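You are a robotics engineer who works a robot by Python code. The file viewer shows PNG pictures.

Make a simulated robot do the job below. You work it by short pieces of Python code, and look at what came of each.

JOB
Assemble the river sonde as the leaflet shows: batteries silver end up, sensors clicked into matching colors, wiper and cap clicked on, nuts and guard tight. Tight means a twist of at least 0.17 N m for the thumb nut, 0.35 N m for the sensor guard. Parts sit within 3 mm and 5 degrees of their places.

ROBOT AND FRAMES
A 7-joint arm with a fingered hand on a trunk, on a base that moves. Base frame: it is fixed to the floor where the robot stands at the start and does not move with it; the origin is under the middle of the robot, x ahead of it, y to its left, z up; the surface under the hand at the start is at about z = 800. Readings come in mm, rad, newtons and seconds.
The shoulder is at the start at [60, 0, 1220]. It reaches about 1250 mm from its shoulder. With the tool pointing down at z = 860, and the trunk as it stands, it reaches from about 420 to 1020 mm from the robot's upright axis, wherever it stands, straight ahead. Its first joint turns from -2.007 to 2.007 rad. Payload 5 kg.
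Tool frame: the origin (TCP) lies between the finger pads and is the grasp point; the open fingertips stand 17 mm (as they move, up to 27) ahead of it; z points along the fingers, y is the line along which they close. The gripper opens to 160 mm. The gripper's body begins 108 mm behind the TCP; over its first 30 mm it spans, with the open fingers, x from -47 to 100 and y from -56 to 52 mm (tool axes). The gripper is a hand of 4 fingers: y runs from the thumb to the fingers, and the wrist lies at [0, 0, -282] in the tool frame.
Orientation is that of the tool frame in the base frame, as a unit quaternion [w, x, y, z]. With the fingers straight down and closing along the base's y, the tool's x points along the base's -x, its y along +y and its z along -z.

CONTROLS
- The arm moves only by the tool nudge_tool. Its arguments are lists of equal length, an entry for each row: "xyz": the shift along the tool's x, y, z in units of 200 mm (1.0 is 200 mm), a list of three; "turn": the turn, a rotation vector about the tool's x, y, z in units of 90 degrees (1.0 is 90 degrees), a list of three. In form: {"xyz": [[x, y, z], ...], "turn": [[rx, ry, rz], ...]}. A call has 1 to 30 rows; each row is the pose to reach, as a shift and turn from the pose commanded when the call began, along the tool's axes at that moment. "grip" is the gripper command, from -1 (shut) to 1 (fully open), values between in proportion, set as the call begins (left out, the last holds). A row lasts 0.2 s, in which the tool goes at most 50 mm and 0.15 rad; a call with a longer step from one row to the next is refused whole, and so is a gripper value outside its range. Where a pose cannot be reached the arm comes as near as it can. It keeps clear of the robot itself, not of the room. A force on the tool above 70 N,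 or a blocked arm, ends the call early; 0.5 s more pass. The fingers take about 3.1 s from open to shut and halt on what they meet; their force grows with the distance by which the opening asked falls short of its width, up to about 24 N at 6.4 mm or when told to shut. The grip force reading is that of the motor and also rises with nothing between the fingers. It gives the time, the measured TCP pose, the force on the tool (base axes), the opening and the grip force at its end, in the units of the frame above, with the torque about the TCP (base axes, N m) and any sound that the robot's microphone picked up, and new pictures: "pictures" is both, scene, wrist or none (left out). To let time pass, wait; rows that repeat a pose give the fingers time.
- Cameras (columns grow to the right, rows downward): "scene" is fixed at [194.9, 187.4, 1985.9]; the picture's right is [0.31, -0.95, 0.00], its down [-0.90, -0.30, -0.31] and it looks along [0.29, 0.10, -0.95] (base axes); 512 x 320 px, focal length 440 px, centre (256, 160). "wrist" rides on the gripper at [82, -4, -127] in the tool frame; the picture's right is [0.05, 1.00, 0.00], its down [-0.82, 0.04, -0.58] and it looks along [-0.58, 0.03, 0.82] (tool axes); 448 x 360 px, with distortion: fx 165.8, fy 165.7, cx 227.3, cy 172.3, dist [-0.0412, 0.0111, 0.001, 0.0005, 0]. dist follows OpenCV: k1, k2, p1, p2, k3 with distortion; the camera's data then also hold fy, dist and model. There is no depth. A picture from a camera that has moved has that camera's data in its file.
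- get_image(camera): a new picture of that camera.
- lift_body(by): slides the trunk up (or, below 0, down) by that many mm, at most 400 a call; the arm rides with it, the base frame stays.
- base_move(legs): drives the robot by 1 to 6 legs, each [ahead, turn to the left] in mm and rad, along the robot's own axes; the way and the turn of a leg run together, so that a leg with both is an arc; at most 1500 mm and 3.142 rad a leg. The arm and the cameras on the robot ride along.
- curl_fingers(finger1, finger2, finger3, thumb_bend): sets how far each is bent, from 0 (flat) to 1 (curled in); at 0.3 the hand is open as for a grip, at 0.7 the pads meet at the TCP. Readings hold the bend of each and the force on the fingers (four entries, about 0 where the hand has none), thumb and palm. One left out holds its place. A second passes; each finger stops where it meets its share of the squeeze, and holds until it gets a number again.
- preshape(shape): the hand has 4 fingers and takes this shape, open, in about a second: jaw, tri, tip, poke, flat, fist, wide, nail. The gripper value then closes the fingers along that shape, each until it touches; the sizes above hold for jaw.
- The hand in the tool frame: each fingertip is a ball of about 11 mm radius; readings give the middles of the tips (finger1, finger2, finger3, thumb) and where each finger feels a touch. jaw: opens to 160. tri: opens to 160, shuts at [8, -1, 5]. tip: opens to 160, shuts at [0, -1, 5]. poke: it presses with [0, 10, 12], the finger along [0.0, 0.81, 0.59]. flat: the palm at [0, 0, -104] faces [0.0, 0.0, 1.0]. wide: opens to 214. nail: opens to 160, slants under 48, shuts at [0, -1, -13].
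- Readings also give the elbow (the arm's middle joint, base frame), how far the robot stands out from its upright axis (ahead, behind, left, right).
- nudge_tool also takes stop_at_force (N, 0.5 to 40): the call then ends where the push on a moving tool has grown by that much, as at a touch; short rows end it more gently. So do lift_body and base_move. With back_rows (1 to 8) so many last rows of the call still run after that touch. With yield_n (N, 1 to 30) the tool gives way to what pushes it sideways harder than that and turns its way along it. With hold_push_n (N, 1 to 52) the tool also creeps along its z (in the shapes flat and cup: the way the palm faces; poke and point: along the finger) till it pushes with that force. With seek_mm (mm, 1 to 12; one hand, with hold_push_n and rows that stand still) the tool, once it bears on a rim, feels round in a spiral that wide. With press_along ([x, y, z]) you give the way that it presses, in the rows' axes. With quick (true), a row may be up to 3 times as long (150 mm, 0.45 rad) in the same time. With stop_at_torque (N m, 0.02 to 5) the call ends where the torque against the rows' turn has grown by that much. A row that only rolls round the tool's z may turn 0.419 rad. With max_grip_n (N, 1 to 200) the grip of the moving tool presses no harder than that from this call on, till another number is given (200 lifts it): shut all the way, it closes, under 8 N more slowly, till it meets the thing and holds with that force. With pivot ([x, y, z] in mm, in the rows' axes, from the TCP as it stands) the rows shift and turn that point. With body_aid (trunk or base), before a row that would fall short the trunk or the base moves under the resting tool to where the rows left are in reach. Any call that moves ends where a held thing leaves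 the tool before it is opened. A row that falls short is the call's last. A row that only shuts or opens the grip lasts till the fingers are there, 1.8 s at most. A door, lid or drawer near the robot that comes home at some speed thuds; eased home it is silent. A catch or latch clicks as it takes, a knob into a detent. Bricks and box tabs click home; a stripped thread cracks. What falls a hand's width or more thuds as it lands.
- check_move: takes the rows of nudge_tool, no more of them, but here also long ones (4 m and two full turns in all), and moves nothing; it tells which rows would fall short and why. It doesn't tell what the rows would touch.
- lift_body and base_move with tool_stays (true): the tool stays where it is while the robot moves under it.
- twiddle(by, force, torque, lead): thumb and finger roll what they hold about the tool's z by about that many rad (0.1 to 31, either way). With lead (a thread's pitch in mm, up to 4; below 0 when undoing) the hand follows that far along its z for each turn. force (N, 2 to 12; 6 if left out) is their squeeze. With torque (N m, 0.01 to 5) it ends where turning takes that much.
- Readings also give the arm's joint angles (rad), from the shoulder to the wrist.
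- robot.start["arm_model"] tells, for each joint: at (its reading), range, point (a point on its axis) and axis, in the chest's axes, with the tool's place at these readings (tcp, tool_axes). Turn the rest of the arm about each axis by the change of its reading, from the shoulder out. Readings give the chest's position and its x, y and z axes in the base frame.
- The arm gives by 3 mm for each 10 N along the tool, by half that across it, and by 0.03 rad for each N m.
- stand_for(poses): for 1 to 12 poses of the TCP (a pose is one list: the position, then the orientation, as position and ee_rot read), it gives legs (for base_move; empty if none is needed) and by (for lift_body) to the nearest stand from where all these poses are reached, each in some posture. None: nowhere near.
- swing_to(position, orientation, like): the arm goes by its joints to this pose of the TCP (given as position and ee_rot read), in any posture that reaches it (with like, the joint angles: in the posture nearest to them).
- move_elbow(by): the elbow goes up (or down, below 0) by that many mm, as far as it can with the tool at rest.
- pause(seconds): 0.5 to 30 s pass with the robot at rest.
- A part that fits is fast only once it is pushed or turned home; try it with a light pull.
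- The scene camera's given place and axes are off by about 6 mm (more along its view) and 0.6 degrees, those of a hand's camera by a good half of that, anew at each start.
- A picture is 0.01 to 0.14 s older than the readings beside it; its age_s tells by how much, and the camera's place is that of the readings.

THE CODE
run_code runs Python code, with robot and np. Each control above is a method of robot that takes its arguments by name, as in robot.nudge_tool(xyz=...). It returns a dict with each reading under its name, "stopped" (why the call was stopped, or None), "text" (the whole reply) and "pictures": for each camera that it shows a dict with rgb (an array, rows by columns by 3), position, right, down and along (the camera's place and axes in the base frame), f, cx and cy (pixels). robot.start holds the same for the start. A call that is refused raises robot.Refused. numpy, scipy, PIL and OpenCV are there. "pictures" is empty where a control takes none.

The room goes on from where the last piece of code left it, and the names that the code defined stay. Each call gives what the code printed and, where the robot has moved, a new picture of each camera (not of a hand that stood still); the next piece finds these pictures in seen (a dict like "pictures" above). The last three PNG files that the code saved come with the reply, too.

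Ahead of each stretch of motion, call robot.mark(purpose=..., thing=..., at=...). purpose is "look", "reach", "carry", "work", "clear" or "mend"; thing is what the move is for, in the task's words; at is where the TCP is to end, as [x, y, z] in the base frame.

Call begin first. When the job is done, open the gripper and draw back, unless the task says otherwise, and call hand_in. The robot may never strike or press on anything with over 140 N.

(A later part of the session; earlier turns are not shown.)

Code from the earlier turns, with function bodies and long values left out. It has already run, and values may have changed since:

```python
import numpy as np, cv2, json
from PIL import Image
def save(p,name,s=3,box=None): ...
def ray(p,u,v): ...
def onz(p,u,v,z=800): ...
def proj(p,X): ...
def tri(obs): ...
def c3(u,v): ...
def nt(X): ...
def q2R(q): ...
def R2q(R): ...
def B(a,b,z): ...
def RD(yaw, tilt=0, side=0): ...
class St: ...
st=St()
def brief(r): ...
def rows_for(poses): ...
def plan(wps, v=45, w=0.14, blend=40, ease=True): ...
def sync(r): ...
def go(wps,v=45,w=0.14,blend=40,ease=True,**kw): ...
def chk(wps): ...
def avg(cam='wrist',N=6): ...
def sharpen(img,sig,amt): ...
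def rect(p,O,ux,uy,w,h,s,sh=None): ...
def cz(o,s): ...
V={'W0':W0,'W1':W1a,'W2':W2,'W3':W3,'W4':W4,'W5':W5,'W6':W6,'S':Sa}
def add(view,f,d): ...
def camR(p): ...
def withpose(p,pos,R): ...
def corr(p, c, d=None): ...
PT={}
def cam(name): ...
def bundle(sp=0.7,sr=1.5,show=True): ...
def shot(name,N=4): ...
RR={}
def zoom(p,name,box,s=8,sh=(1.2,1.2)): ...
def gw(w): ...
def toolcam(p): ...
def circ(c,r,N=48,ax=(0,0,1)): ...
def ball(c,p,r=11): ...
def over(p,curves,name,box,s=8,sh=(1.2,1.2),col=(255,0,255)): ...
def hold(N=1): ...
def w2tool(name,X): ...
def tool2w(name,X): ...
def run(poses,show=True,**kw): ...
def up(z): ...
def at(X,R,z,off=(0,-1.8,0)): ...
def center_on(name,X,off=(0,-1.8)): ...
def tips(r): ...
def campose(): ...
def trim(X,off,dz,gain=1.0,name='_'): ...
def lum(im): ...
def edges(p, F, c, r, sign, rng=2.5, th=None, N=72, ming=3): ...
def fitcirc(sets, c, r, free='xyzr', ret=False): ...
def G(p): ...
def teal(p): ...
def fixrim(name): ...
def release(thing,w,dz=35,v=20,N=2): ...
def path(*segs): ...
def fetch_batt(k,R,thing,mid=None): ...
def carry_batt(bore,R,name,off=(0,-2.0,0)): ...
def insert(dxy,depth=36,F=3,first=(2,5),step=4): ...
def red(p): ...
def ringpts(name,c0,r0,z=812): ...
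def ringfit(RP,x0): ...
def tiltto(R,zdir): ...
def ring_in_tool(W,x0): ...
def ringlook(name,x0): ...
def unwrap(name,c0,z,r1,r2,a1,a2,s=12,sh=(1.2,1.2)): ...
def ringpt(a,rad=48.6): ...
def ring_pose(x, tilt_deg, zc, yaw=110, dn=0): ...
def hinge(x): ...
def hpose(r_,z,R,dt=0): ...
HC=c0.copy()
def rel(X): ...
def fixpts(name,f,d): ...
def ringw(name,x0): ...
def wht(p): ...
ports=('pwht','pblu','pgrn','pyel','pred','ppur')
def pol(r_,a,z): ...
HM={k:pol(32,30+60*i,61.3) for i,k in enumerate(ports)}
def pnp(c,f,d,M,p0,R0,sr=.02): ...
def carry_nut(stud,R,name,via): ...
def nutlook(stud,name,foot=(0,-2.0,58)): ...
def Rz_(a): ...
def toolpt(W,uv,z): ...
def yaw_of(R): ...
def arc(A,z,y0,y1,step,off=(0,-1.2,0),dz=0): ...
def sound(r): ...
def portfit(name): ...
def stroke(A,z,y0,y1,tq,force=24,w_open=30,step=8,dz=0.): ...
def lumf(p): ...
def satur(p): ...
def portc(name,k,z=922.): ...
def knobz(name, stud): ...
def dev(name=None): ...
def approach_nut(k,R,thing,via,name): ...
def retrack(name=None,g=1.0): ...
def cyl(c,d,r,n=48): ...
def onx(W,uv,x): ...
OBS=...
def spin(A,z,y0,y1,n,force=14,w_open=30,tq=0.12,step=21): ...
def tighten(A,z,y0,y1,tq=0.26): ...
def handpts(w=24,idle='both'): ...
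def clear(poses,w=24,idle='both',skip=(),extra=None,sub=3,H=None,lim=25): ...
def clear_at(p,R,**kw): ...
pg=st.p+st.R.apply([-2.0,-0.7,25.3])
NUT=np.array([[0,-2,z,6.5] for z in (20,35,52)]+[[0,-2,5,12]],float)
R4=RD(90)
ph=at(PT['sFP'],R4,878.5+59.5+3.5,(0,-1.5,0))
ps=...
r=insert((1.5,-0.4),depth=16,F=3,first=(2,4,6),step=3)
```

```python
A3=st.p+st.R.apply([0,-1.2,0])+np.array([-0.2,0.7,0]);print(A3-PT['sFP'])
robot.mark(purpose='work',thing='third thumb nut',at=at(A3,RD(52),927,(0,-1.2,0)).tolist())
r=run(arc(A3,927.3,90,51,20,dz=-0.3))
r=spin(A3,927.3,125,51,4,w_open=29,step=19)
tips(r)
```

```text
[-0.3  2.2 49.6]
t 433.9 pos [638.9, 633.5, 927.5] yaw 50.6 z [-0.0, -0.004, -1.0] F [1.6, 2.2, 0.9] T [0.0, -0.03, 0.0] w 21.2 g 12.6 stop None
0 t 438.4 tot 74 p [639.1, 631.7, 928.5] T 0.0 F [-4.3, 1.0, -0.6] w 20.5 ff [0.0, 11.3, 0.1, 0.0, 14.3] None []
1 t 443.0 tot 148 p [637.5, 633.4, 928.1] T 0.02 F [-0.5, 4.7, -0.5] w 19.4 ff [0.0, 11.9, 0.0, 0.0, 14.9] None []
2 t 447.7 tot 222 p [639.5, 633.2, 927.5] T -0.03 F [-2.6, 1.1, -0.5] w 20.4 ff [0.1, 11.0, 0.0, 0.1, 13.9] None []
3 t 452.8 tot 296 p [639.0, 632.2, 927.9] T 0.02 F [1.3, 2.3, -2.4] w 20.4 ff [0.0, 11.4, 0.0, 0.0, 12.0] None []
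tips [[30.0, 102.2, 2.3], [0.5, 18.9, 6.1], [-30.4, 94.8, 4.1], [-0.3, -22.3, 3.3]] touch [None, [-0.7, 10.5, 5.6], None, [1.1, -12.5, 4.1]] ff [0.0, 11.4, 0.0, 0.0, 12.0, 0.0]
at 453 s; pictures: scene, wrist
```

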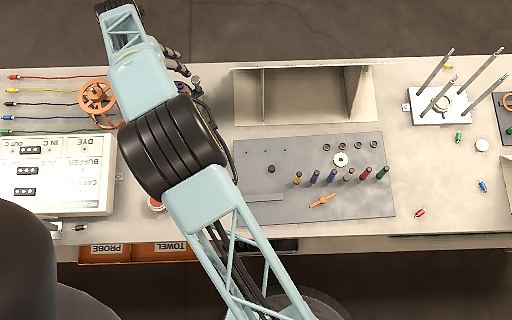

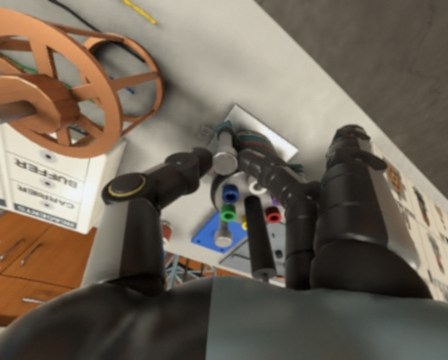

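```python
W=shot('W66',4)
A3=A3+np.array([-0.4,0.6,0])
r=spin(A3,926.6,125,51,14,w_open=29,step=19,tq=0.09)
tips(r)
zoom(V['W66'],'a.png',(0,0,200,180),6)
```

```text
0 t 458.1 tot 74 p [639.9, 632.5, 927.3] T 0.01 F [1.0, 0.3, 0.0] w 19.0 ff [0.1, 13.9, 0.0, 0.0, 13.7] None []
1 t 462.7 tot 148 p [639.9, 632.8, 927.1] T 0.01 F [3.0, 5.7, -0.4] w 19.9 ff [0.0, 12.4, 0.0, 0.1, 13.9] None []
2 t 468.2 tot 222 p [638.2, 633.5, 927.8] T 0.04 F [-0.1, -1.4, 0.6] w 19.7 ff [0.0, 13.2, 0.0, 0.0, 12.6] None []
3 t 472.8 tot 296 p [639.3, 633.3, 927.6] T 0.03 F [1.9, 1.5, 0.1] w 20.0 ff [0.0, 13.2, 0.0, 0.0, 12.5] None []
4 t 477.4 tot 370 p [639.2, 632.3, 926.4] T 0.0 F [-2.6, 1.7, 0.1] w 19.1 ff [0.0, 12.0, 0.0, 0.1, 14.3] None []
5 t 481.9 tot 444 p [638.8, 633.7, 926.7] T 0.02 F [1.5, 2.6, 0.0] w 20.2 ff [0.0, 13.0, 0.1, 0.0, 13.2] None []
6 t 486.6 tot 518 p [639.5, 632.8, 927.1] T 0.03 F [-0.8, 2.0, 0.0] w 20.0 ff [0.1, 11.5, 0.0, 0.1, 13.3] None []
7 t 491.2 tot 592 p [639.0, 631.7, 927.2] T 0.0 F [0.1, 2.7, 0.0] w 21.2 ff [0.1, 11.2, 0.1, 0.1, 13.3] None []
8 t 495.7 tot 666 p [638.1, 632.9, 927.5] T 0.0 F [-2.9, 2.4, -0.7] w 19.2 ff [0.0, 11.5, 0.1, 0.1, 14.9] None []
9 t 500.3 tot 740 p [638.5, 633.2, 927.5] T -0.01 F [2.7, 4.3, 0.0] w 19.4 ff [0.1, 12.3, 0.0, 0.0, 13.1] None []
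10 t 505.7 tot 814 p [638.9, 632.8, 927.8] T 0.12 F [1.7, 0.4, 0.3] w 20.9 ff [0.0, 13.3, 0.0, 0.0, 12.8] None []
tips [[30.6, 98.5, 4.0], [-0.6, 19.6, 5.3], [-29.7, 97.6, 3.8], [0.3, -22.2, 3.8]] touch [None, [-0.3, 11.9, 6.3], None, [0.7, -12.7, 2.9]] ff [0.0, 13.3, 0.0, 0.0, 12.8, 0.0]
at 506 s; pictures: scene, wrist, a.png
```

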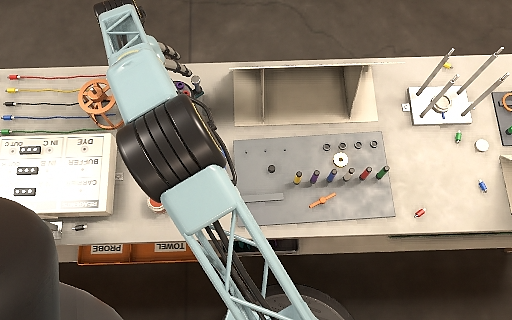

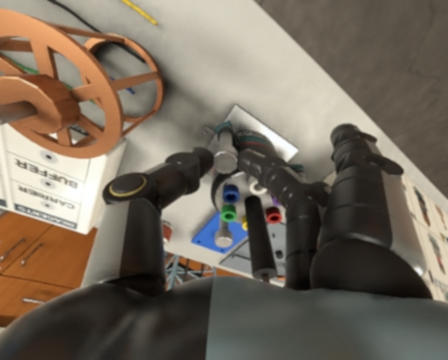

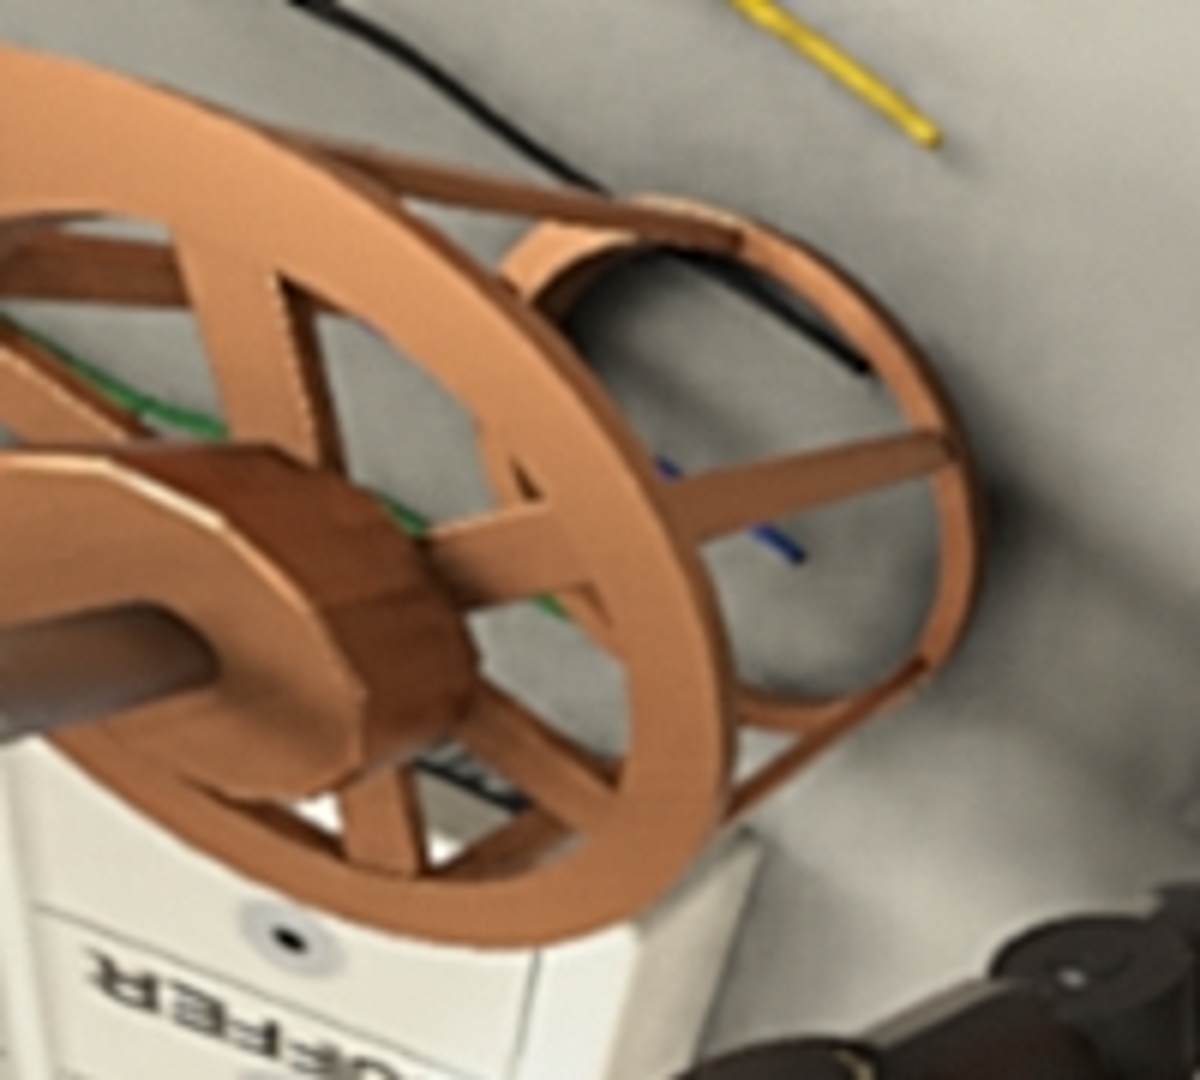

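```python
r=tighten(A3,926.3,108,60,tq=0.33)
```

```text
T0 0.03
t 511.4 pos [638.7, 634.0, 926.1] yaw 60.5 z [0.004, -0.002, -1.0] F [-0.1, -1.3, -0.3] T [-0.02, -0.07, 0.33] w 19.5 g 23.8 stop None
tips [[30.5, 95.3, 5.2], [0.5, 19.8, 5.7], [-29.7, 94.7, 3.8], [0.5, -21.9, 4.3]] touch [None, [-0.2, 11.9, 6.2], None, [0.4, -12.0, 4.4]] ff [0.0, 21.6, 0.0, 0.0, 21.7, 0.0]
[]
stops so far: 1, the hardest at 112 N
at 511 s; pictures: scene, wrist
```

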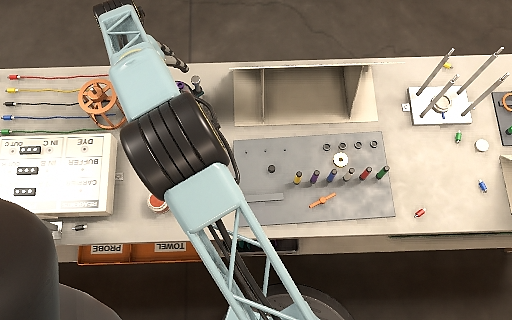

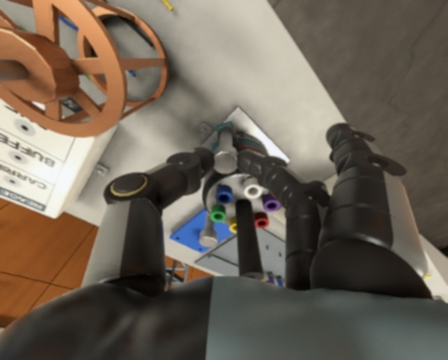

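```python
W67=shot('W67',4)
c=cam('W63')
cv=[]
for k in ('yel','pur','blu'):
    cv+=[circ(PT[k],6.5),circ(PT[k]-[0,0,5],8),circ(np.r_[PT[k][:2],820],8),circ(np.r_[PT[k][:2],808],9)]
over(c,cv,'a.png',(0,20,200,130),8)
zoom(V['W63'],'b.png',(0,20,200,130),8)
print({k:nt(PT[k]).round(1).tolist() for k in ('yel','pur','blu','wht','red','grn')})
print([ (k,RR[k]['position'],round(yaw_of(q2R(RR[k]['ee_rot'])))) for k in RR if k[0]=='W' and int(''.join(ch for ch in k[1:] if ch.isdigit()))<16])
```

```text
{'yel': [555.0, -14.8, 888.7], 'pur': [556.3, -61.4, 889.0], 'blu': [557.1, -107.2, 889.4], 'wht': [558.9, -153.1, 889.2], 'red': [559.9, -199.0, 889.8], 'grn': [560.8, -244.7, 890.1]}
[('W7', [505.3, 250.8, 930.9], 200), ('W8', [560.1, 57.0, 932.0], 200), ('W9', [580.0, -53.1, 889.1], 200), ('W10', [580.1, -53.5, 848.0], 230), ('W11', [624.2, 563.7, 905.1], 200), ('W12', [624.7, 563.5, 912.1], 200), ('W13', [648.8, 128.1, 878.1], 158), ('W14', [599.1, 577.6, 914.1], 158), ('W15', [651.8, 551.7, 910.4], 158)]
at 511 s; pictures: a.png, b.png
```

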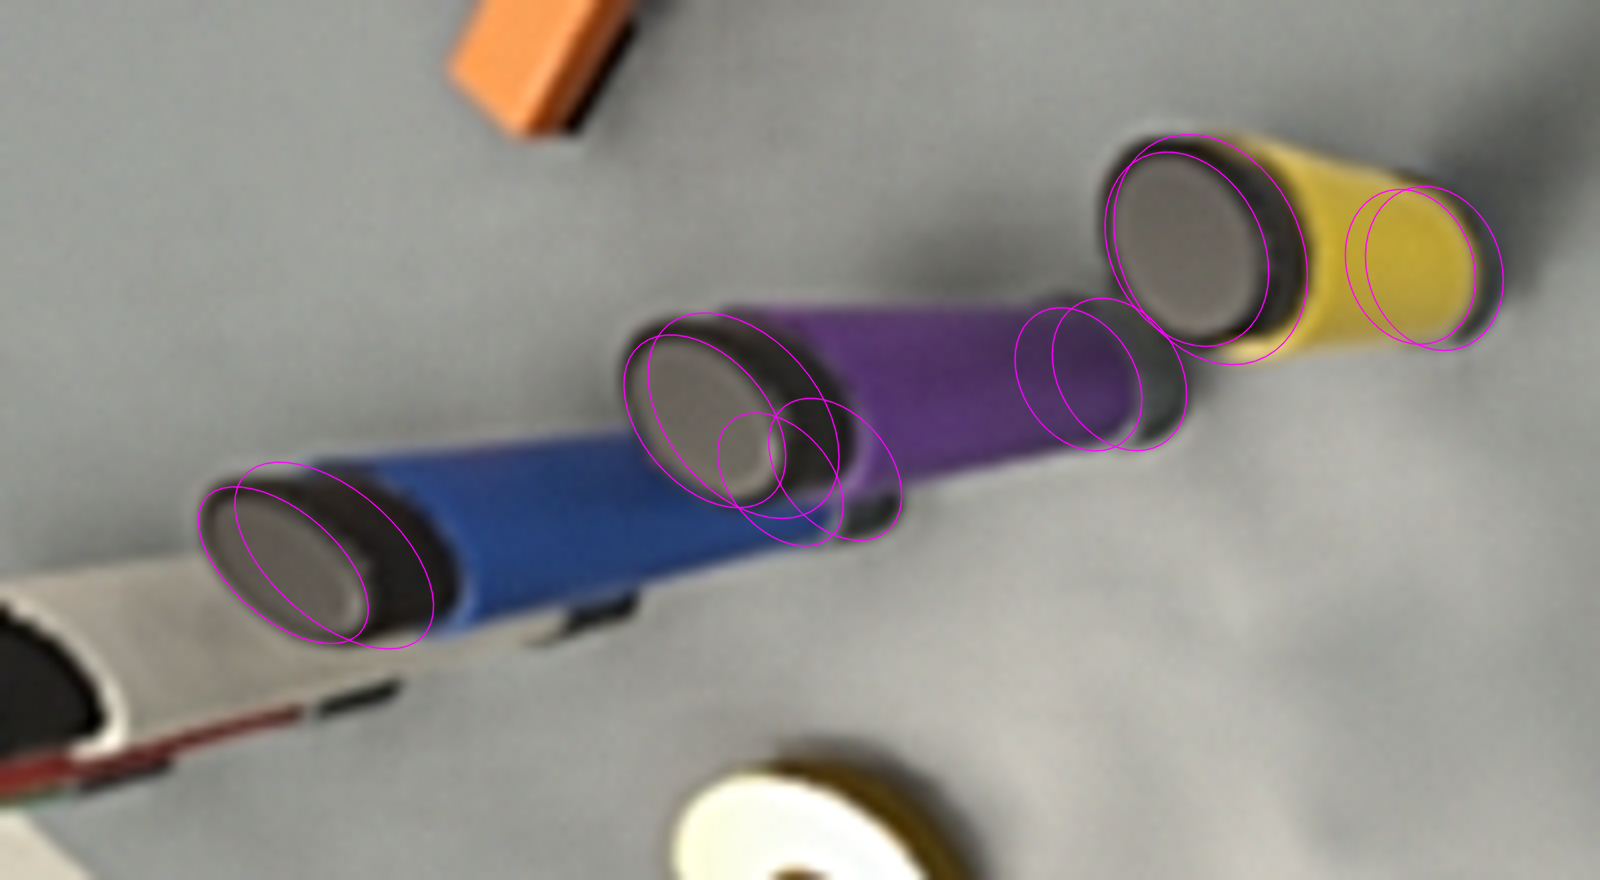

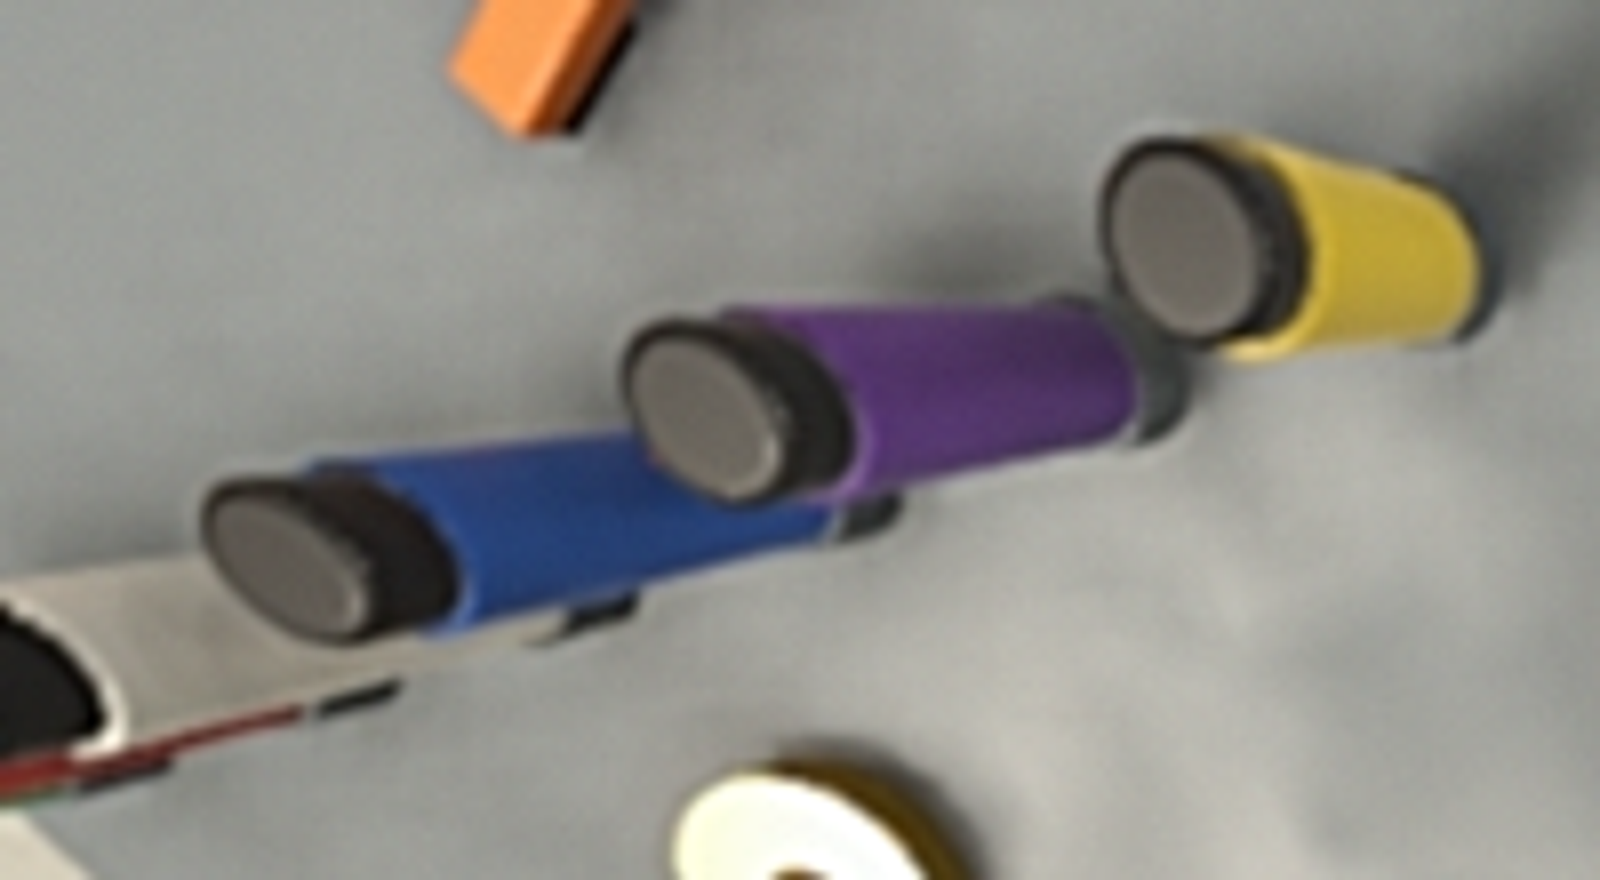

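```python
OBS['nutFP']=(PT['sFP'][:2],12,927)
AN=PT['sN'];RN=RD(50);pg=at(AN,RN,926.5,(0,-1.2,0))
ps=path((hold(1),None),([(up(1040),None),(np.r_[pg[:2],1040],RN),(pg+[0,0,30],RN)],dict(v=38,blend=25)),([(pg+[0,0,22],RN)],dict(v=5,ease=False)))
print(len(ps));c=clear(ps,32,skip=('nutFP','nutN'),lim=20)
for y in (50,35,20,10): clear_at(at(AN,RD(y),926.5,(0,-1.2,0)),RD(y),w=30,skip=('nutN',),lim=20)
xyz,turn=rows_for(ps+[(pg,RN),(pg,RD(10))]);print(robot.check_move(xyz=xyz,turn=turn)['text'])
```

```text
13
clear {'head': (16.2, 1, [0, 24, 6]), 'pwht': (19.3, 1, [0, 29, 0])}
clear {'head': (12.7, 1, [0, 23, 6]), 'nutFM': (19.7, 1, [30, 93, 1]), 'pyel': (14.5, 1, [0, 28, 0])}
clear {'head': (18.3, 1, [0, 23, 6])}
clear {'head': (18.7, 1, [0, -28, 4])}
clear {'head': (14.5, 1, [0, -28, 4]), 'pgrn': (17.9, 1, [0, -30, 1])}
every row is in reach
fingertips at the last pose, as now bent (base frame): [[607.0, 441.0, 923.0], [565.0, 511.0, 922.0], [548.0, 431.0, 924.0], [557.0, 551.0, 924.0]]
at 511 s; pictures: scene, wrist
```

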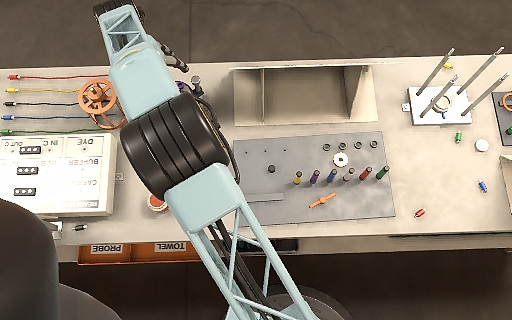

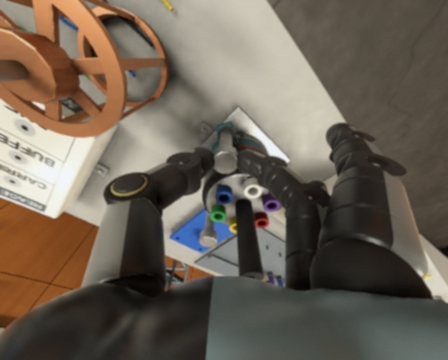

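```python
ps=path((hold(1),None),([(up(1040),None),(np.r_[pg[:2],1040],RN),(pg+[0,0,30],RN),(pg+[0,0,6],RN)],dict(v=38,blend=25)),([(pg,RN)],dict(v=6,ease=False)))
assert clear(ps,32,skip=('nutFP','nutN'),lim=20)>10
robot.mark(purpose='clear',thing='third thumb nut',at=up(1040).tolist())
run(ps[:4],grip=gw(34),show=False)
robot.mark(purpose='reach',thing='first thumb nut',at=pg.tolist())
r=run(ps[4:],pictures='wrist');tips(r)
W=shot('W68',3);print(w2tool('W68',np.r_[AN[:2],927]));dev('W68')
over(cam('W68'),[circ(np.r_[AN[:2],927],12)]+[circ(np.r_[HC[:2],922]+HM[k]*[1,1,0],5.3) for k in ports],'a.png',(130,0,330,200),6)
```

```text
clear {'head': (12.6, 13, [0, 24, 6]), 'nutFM': (19.7, 13, [30, 93, 1]), 'pwht': (19.3, 1, [0, 29, 0]), 'pyel': (14.4, 13, [0, 27, 3])}
t 516.0 pos [561.4, 528.7, 928.8] yaw 50.2 z [0.003, -0.005, -1.0] F [1.0, -0.3, -0.2] T [0.0, 0.03, -0.01] w 35.5 g 0.1 stop None
tips [[29.5, 125.1, -15.5], [0.4, 27.9, 5.7], [-30.6, 124.0, -14.6], [0.1, -29.9, 3.4]] touch None ff [0.0, 0.1, 0.1, 0.0, 0.0, 0.1]
[ 1.1 -3.8  2.6]
dev [ 1.2 -2.3  2.8]
at 516 s; pictures: scene, wrist, a.png
```

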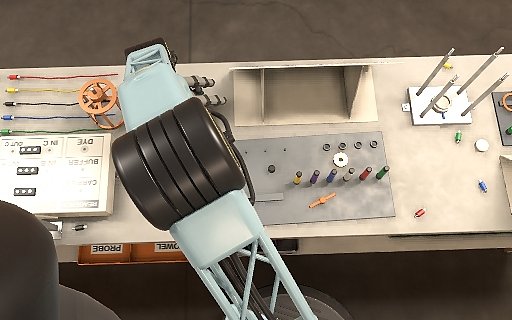

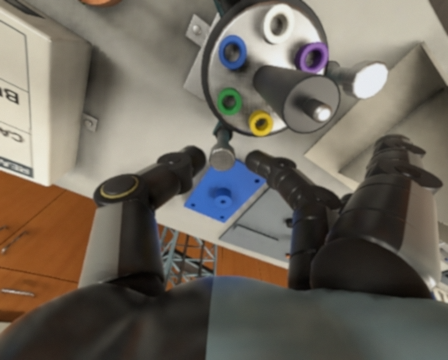

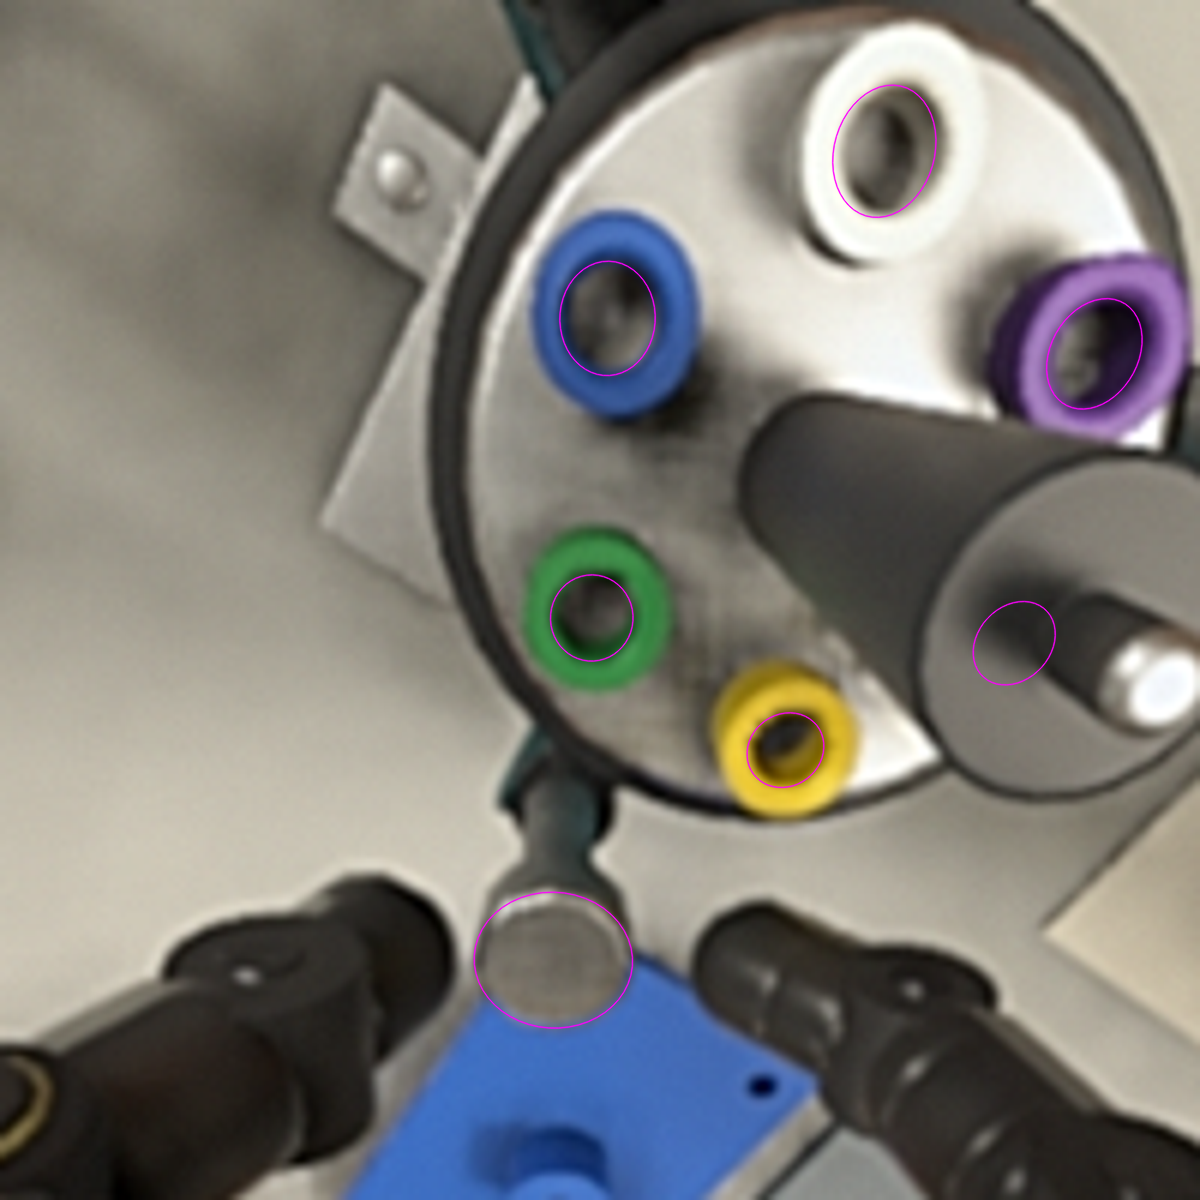

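```python
retrack('W68',0.9)
robot.mark(purpose='work',thing='first thumb nut',at=at(AN,RD(25),926.3,(0,-1.2,0)).tolist())
p=at(AN,RN,926.3,(0,-1.2,0))
r=run([(p,RN)],show=False)
r=run(hold(1),grip=-1,max_grip_n=200);T0=r['wrist_torque'][2]
ps=arc(AN,926.3,50,14,6)
r=run(ps+[ps[-1]]*2,stop_at_torque=0.30-min(T0,0.0));tips(r);print(T0,sound(r))
```

```text
dev [ 1.2 -2.3  2.8]
rot dev [-0.31, -0.15, 0.16]
t 518.2 pos [558.9, 531.6, 926.1] yaw 49.6 z [0.001, 0.003, -1.0] F [-1.5, 0.5, 0.4] T [-0.01, -0.02, -0.09] w 21.0 g 23.9 stop None
t 520.7 pos [557.1, 531.1, 924.3] yaw 13.8 z [-0.002, -0.002, -1.0] F [-6.9, 0.4, 1.6] T [-0.02, 0.02, 0.21] w 20.4 g 24.0 stop None
tips [[30.1, 95.0, 3.9], [-0.1, 19.1, 5.3], [-30.0, 98.0, 3.5], [-0.3, -22.6, 5.3]] touch [None, [2.3, 11.7, 5.2], None, [2.3, -12.0, 3.8]] ff [0.0, 18.5, 0.0, 0.0, 24.3, 0.0]
-0.09 []
at 521 s; pictures: scene, wrist
```

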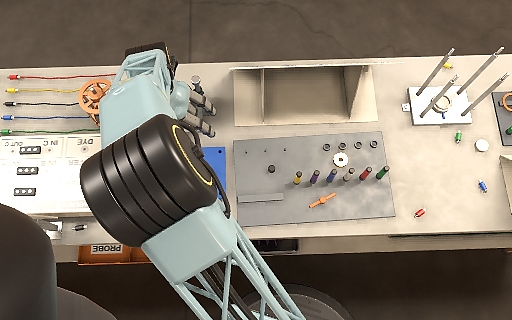

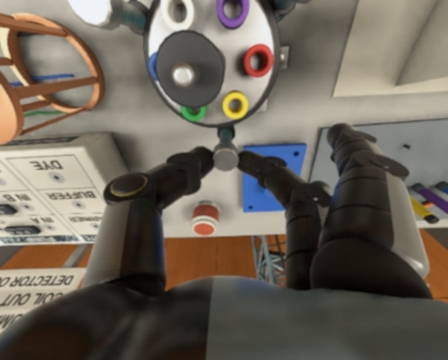

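```python
print([l for l in st.r['text'].split('\n') if 'allow' in l or 'joint angles' in l])
W=shot('W69',4)
AN2=AN+np.array([-1.3,0.2,0])
ps=arc(AN2,926.5,14,-2,4)
r=run(ps+[ps[-1]]*2,stop_at_torque=0.14);tips(r);print(sound(r))
W=shot('W70',4)
ims=[np.array(Image.fromarray(sharpen(V[k]['rgb'],1.2,1.2)).crop((200,135,250,185)).resize((600,600),Image.BICUBIC)) for k in ('W68','W69','W70')]
Image.fromarray(np.hstack(ims)).save('a.png')
```

```text
['joint angles: [-1.023, 0.85, -0.305, 1.609, 0.342, 0.74, 1.892]', "joints allow a turn about the tool's z of: [1.571, -5.934]"]
t 522.4 pos [553.2, 532.4, 923.5] yaw -1.9 z [-0.002, 0.004, -1.0] F [-12.0, 2.2, 2.0] T [-0.02, 0.0, 0.14] w 19.7 g 24.3 stop None
tips [[30.1, 95.0, 3.9], [0.0, 18.0, 4.8], [-30.0, 98.0, 3.5], [0.3, -21.3, 2.8]] touch [None, [4.3, 11.9, 4.9], None, [3.3, -12.2, 3.0]] ff [0.1, 17.8, 0.0, 0.1, 23.9, 0.0]
[]
at 522 s; pictures: scene, wrist, a.png
```

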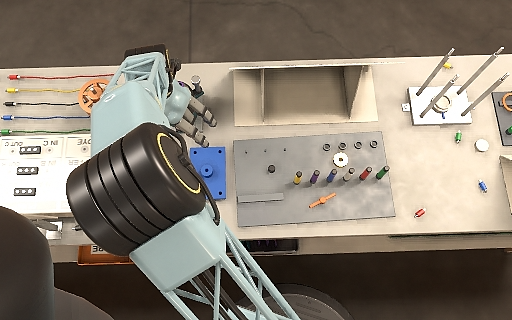

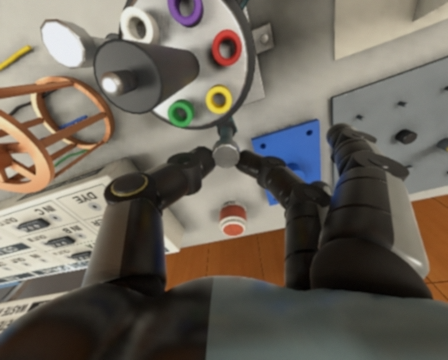

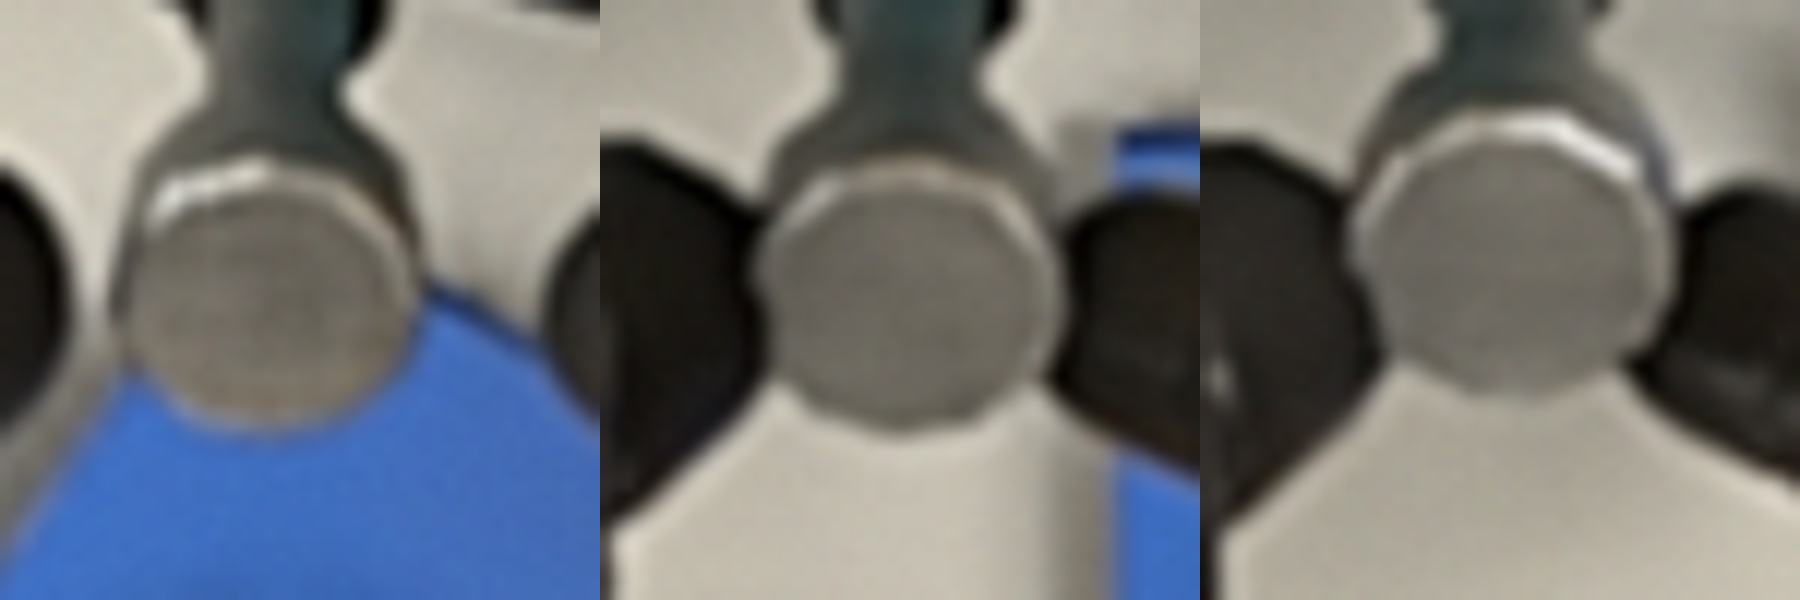

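```python
SEN=lambda L=71:np.array([[0,-1.5,z,8] for z in np.linspace(0,L-8,6)],float)
def reach_sensor(k,yaw,name,word,via,zg=None,w=30,leave='sensor'):
    R=RD(yaw);pg=at(PT[k],R,(PT[k][2]-10) if zg is None else zg,(0,-1.0,0))
    ps=path((hold(1),None),(via+[(pg+[0,0,75],R),(pg+[0,0,32],R)],dict(v=40,blend=35)),([(pg+[0,0,5],R)],dict(v=14,ease=False)),([(pg,R)],dict(v=5,ease=False)))
    return ps,pg,R
ps,pg,R=reach_sensor('yel',80,'W71','yellow',[(up(1030),None),(B(640,200,1030),RD(45))])
print(len(ps));c=clear(ps,30,skip=('nutN','yel'),lim=22)
xyz,turn=rows_for(ps);print(robot.check_move(xyz=xyz,turn=turn)['text'])
```

```text
21
clear {'head': (10.8, 1, [0, -28, 4]), 'pgrn': (13.3, 1, [0, -30, 1])}
every row is in reach
fingertips at the last pose, as now bent (base frame): [[625.0, 192.0, 873.0], [543.0, 176.0, 872.0], [617.0, 132.0, 872.0], [505.0, 183.0, 874.0]]
at 522 s; pictures: scene, wrist
```

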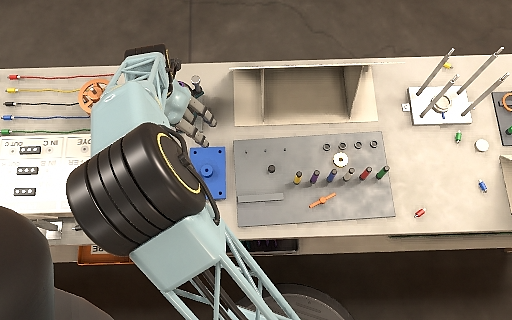

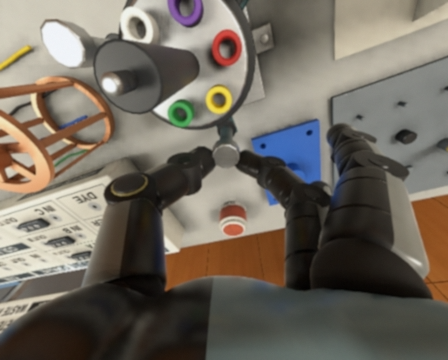

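```python
ps,pg,R=reach_sensor('yel',80,'W71','yellow',[(up(980),None),(B(625,200,985),RD(30))])
print(len(ps));c=clear(ps,33,skip=('nutN','yel'),lim=22);assert c>8
robot.mark(purpose='clear',thing='first thumb nut',at=up(980).tolist())
run(ps[:3],grip=gw(33),show=False)
robot.mark(purpose='reach',thing='yellow sensor',at=pg.tolist())
r=run(ps[3:],pictures='wrist');tips(r)
def senlook(k,name):
    W=shot(name,3);s=w2tool(name,PT[k]);print('top in tool',s);dev(name)
    over(cam(name),[circ(PT[k],6.8),circ(PT[k]-[0,0,9.5],8),circ(np.r_[PT[k][:2],820],8)],'b.png',(190,105,260,190),13)
senlook('yel','W71')
```

```text
18
clear {'head': (10.7, 1, [0, -30, 4]), 'pgrn': (13.0, 1, [0, -31, 1])}
t 529.2 pos [525.4, 180.3, 877.6] yaw 79.8 z [0.001, 0.006, -1.0] F [0.2, 0.1, -0.4] T [-0.03, -0.01, 0.0] w 32.0 g 0.2 stop None
tips [[29.2, 125.6, -15.3], [0.1, 27.4, 6.2], [-29.4, 124.3, -14.2], [-0.6, -29.7, 3.8]] touch None ff [0.1, 0.0, 0.0, 0.1, 0.0, 0.0]
top in tool [ -0.6   0.4 -11.4]
dev [-1.4  1.5 -1.3]
at 529 s; pictures: scene, wrist, b.png
```

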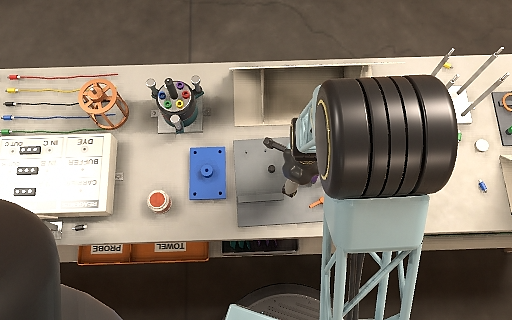

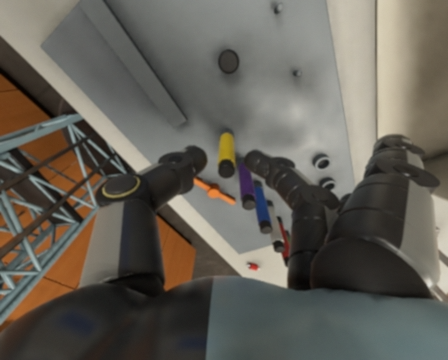

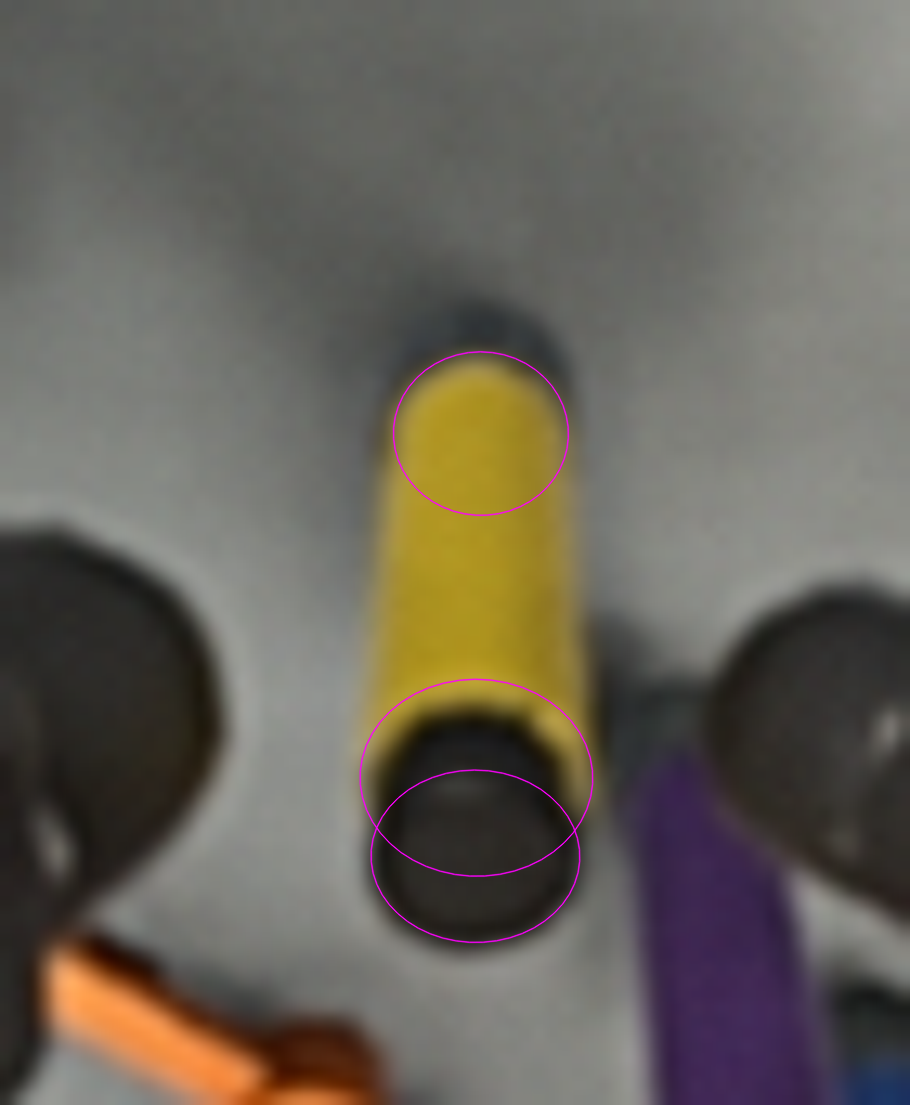

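```python
def PORT(k): return np.r_[HC[:2],922]+HM['p'+k]*[1,1,0]
def grip_sensor(dxy):
    p=st.p+st.R.apply([dxy[0],dxy[1],0])
    r=run([(p,st.R)],grip=-1,max_grip_n=18,show=False)
    if r['finger forces'][1]<5: r=run(hold(1),grip=-1,show=False)
    brief(r);tips(r);assert 10<r['gripper_width']<18;return r
def carry_path(k,R,via,L,foot=(0,-2.0)):
    ph=at(PORT(k),R,922+L+4,(foot[0],foot[1],0))
    ps=path(([(st.p+[0,0,16],None)],dict(v=9,ease=False)),([(up(985),None)]+via+[(ph+[0,0,40],R),(ph+[0,0,10],R)],dict(v=38,blend=30)),([(ph,R)],dict(v=4,ease=False)))
    return ps,ph
def portlook(k,name,L,foot=(0,-2.0)):
    W=shot(name,4);tc=toolcam(W);s=w2tool(name,PORT(k));print('port in tool',s);dev(name)
    f=np.array([foot[0],foot[1],L])
    over(tc,[circ(f,5),circ(f-[0,0,12],8),circ(s,5.3),circ(s,9)],'b.png',(195,100,255,190),12)
    over(cam(name),[circ(PORT(q[1:]),5.3) for q in ports]+[np.r_[HC[:2],1002]],'a.png',(150,50,310,200),7)
retrack('W71',0.5)
r=grip_sensor((-0.7,0.9))
L=70;R=RD(80)
ps,ph=carry_path('yel',R,[(B(670,200,1030),R)],L)
print(len(ps));c=clear(ps,16,extra=SEN(L),skip=('yel','pyel','mat'),lim=22)
```

```text
dev [-1.4  1.5 -1.3]
rot dev [0.32, -0.03, -0.23]
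t 530.8 pos [527.9, 179.1, 878.0] yaw 79.8 z [0.001, 0.006, -1.0] F [-0.2, 0.9, -0.6] T [-0.01, -0.01, 0.04] w 13.2 g 17.5 stop None
tips [[30.4, 116.3, -8.0], [0.3, 15.7, 5.7], [-29.7, 115.3, -7.2], [-0.5, -16.7, 3.7]] touch [None, [-0.5, 8.3, 4.2], None, [-0.5, -6.7, 4.1]] ff [0.0, 15.7, 0.0, 0.0, 15.4, 0.0]
20
clear {'post': (8.8, 19, [0, 16, 6]), 'pin': (15.3, 17, [0, 16, 6]), 'head': (16.0, 20, [0, -2, 62]), 'pur': (21.3, 1, [0, 26, -6]), 'pgrn': (18.2, 20, [0, -2, 62]), 'pred': (17.5, 20, [0, -2, 62]), 'leaf': (-23.3, 14, [-30, 124, -14]), 'rib1': (5.8, 9, [30, 110, -2])}
at 531 s; pictures: scene, wrist
```

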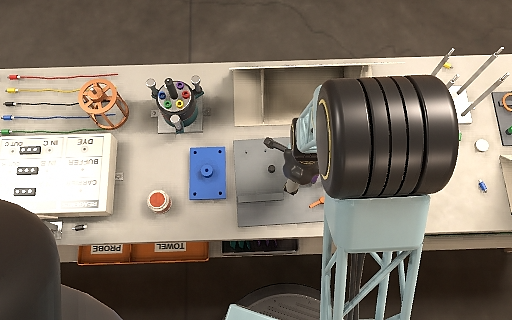

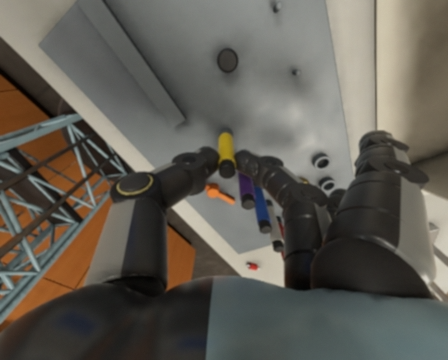

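```python
ps,ph=carry_path('yel',R,[(B(625,285,1035),R)],L)
print(len(ps));c=clear(ps,16,extra=SEN(L),skip=('yel','pyel','mat'),lim=22);assert c>7
robot.mark(purpose='carry',thing='yellow sensor',at=np.r_[ph[:2],980].tolist())
r=run(ps,pictures='wrist');tips(r)
portlook('yel','W72',L)
```

```text
21
clear {'post': (8.8, 20, [0, 16, 6]), 'pin': (15.3, 18, [0, 16, 6]), 'head': (16.0, 21, [0, -2, 62]), 'pur': (21.3, 1, [0, 26, -6]), 'pgrn': (18.2, 21, [0, -2, 62]), 'pred': (17.5, 21, [0, -2, 62])}
t 535.4 pos [605.4, 537.4, 996.1] yaw 79.8 z [0.001, 0.006, -1.0] F [0.1, -0.1, 0.0] T [-0.01, 0.04, 0.02] w 13.1 g 17.8 stop None
tips [[30.0, 94.3, 5.1], [0.3, 15.7, 5.7], [-29.8, 94.5, 5.7], [-0.5, -16.7, 3.7]] touch [None, [0.4, 8.6, 5.4], None, [-0.2, -7.1, 4.4]] ff [0.0, 15.5, 0.0, 0.0, 15.5, 0.0]
port in tool [-1.7 -0.  73.8]
dev [-1.3  1.4 -0.1]
at 535 s; pictures: scene, wrist, b.png, a.png
```

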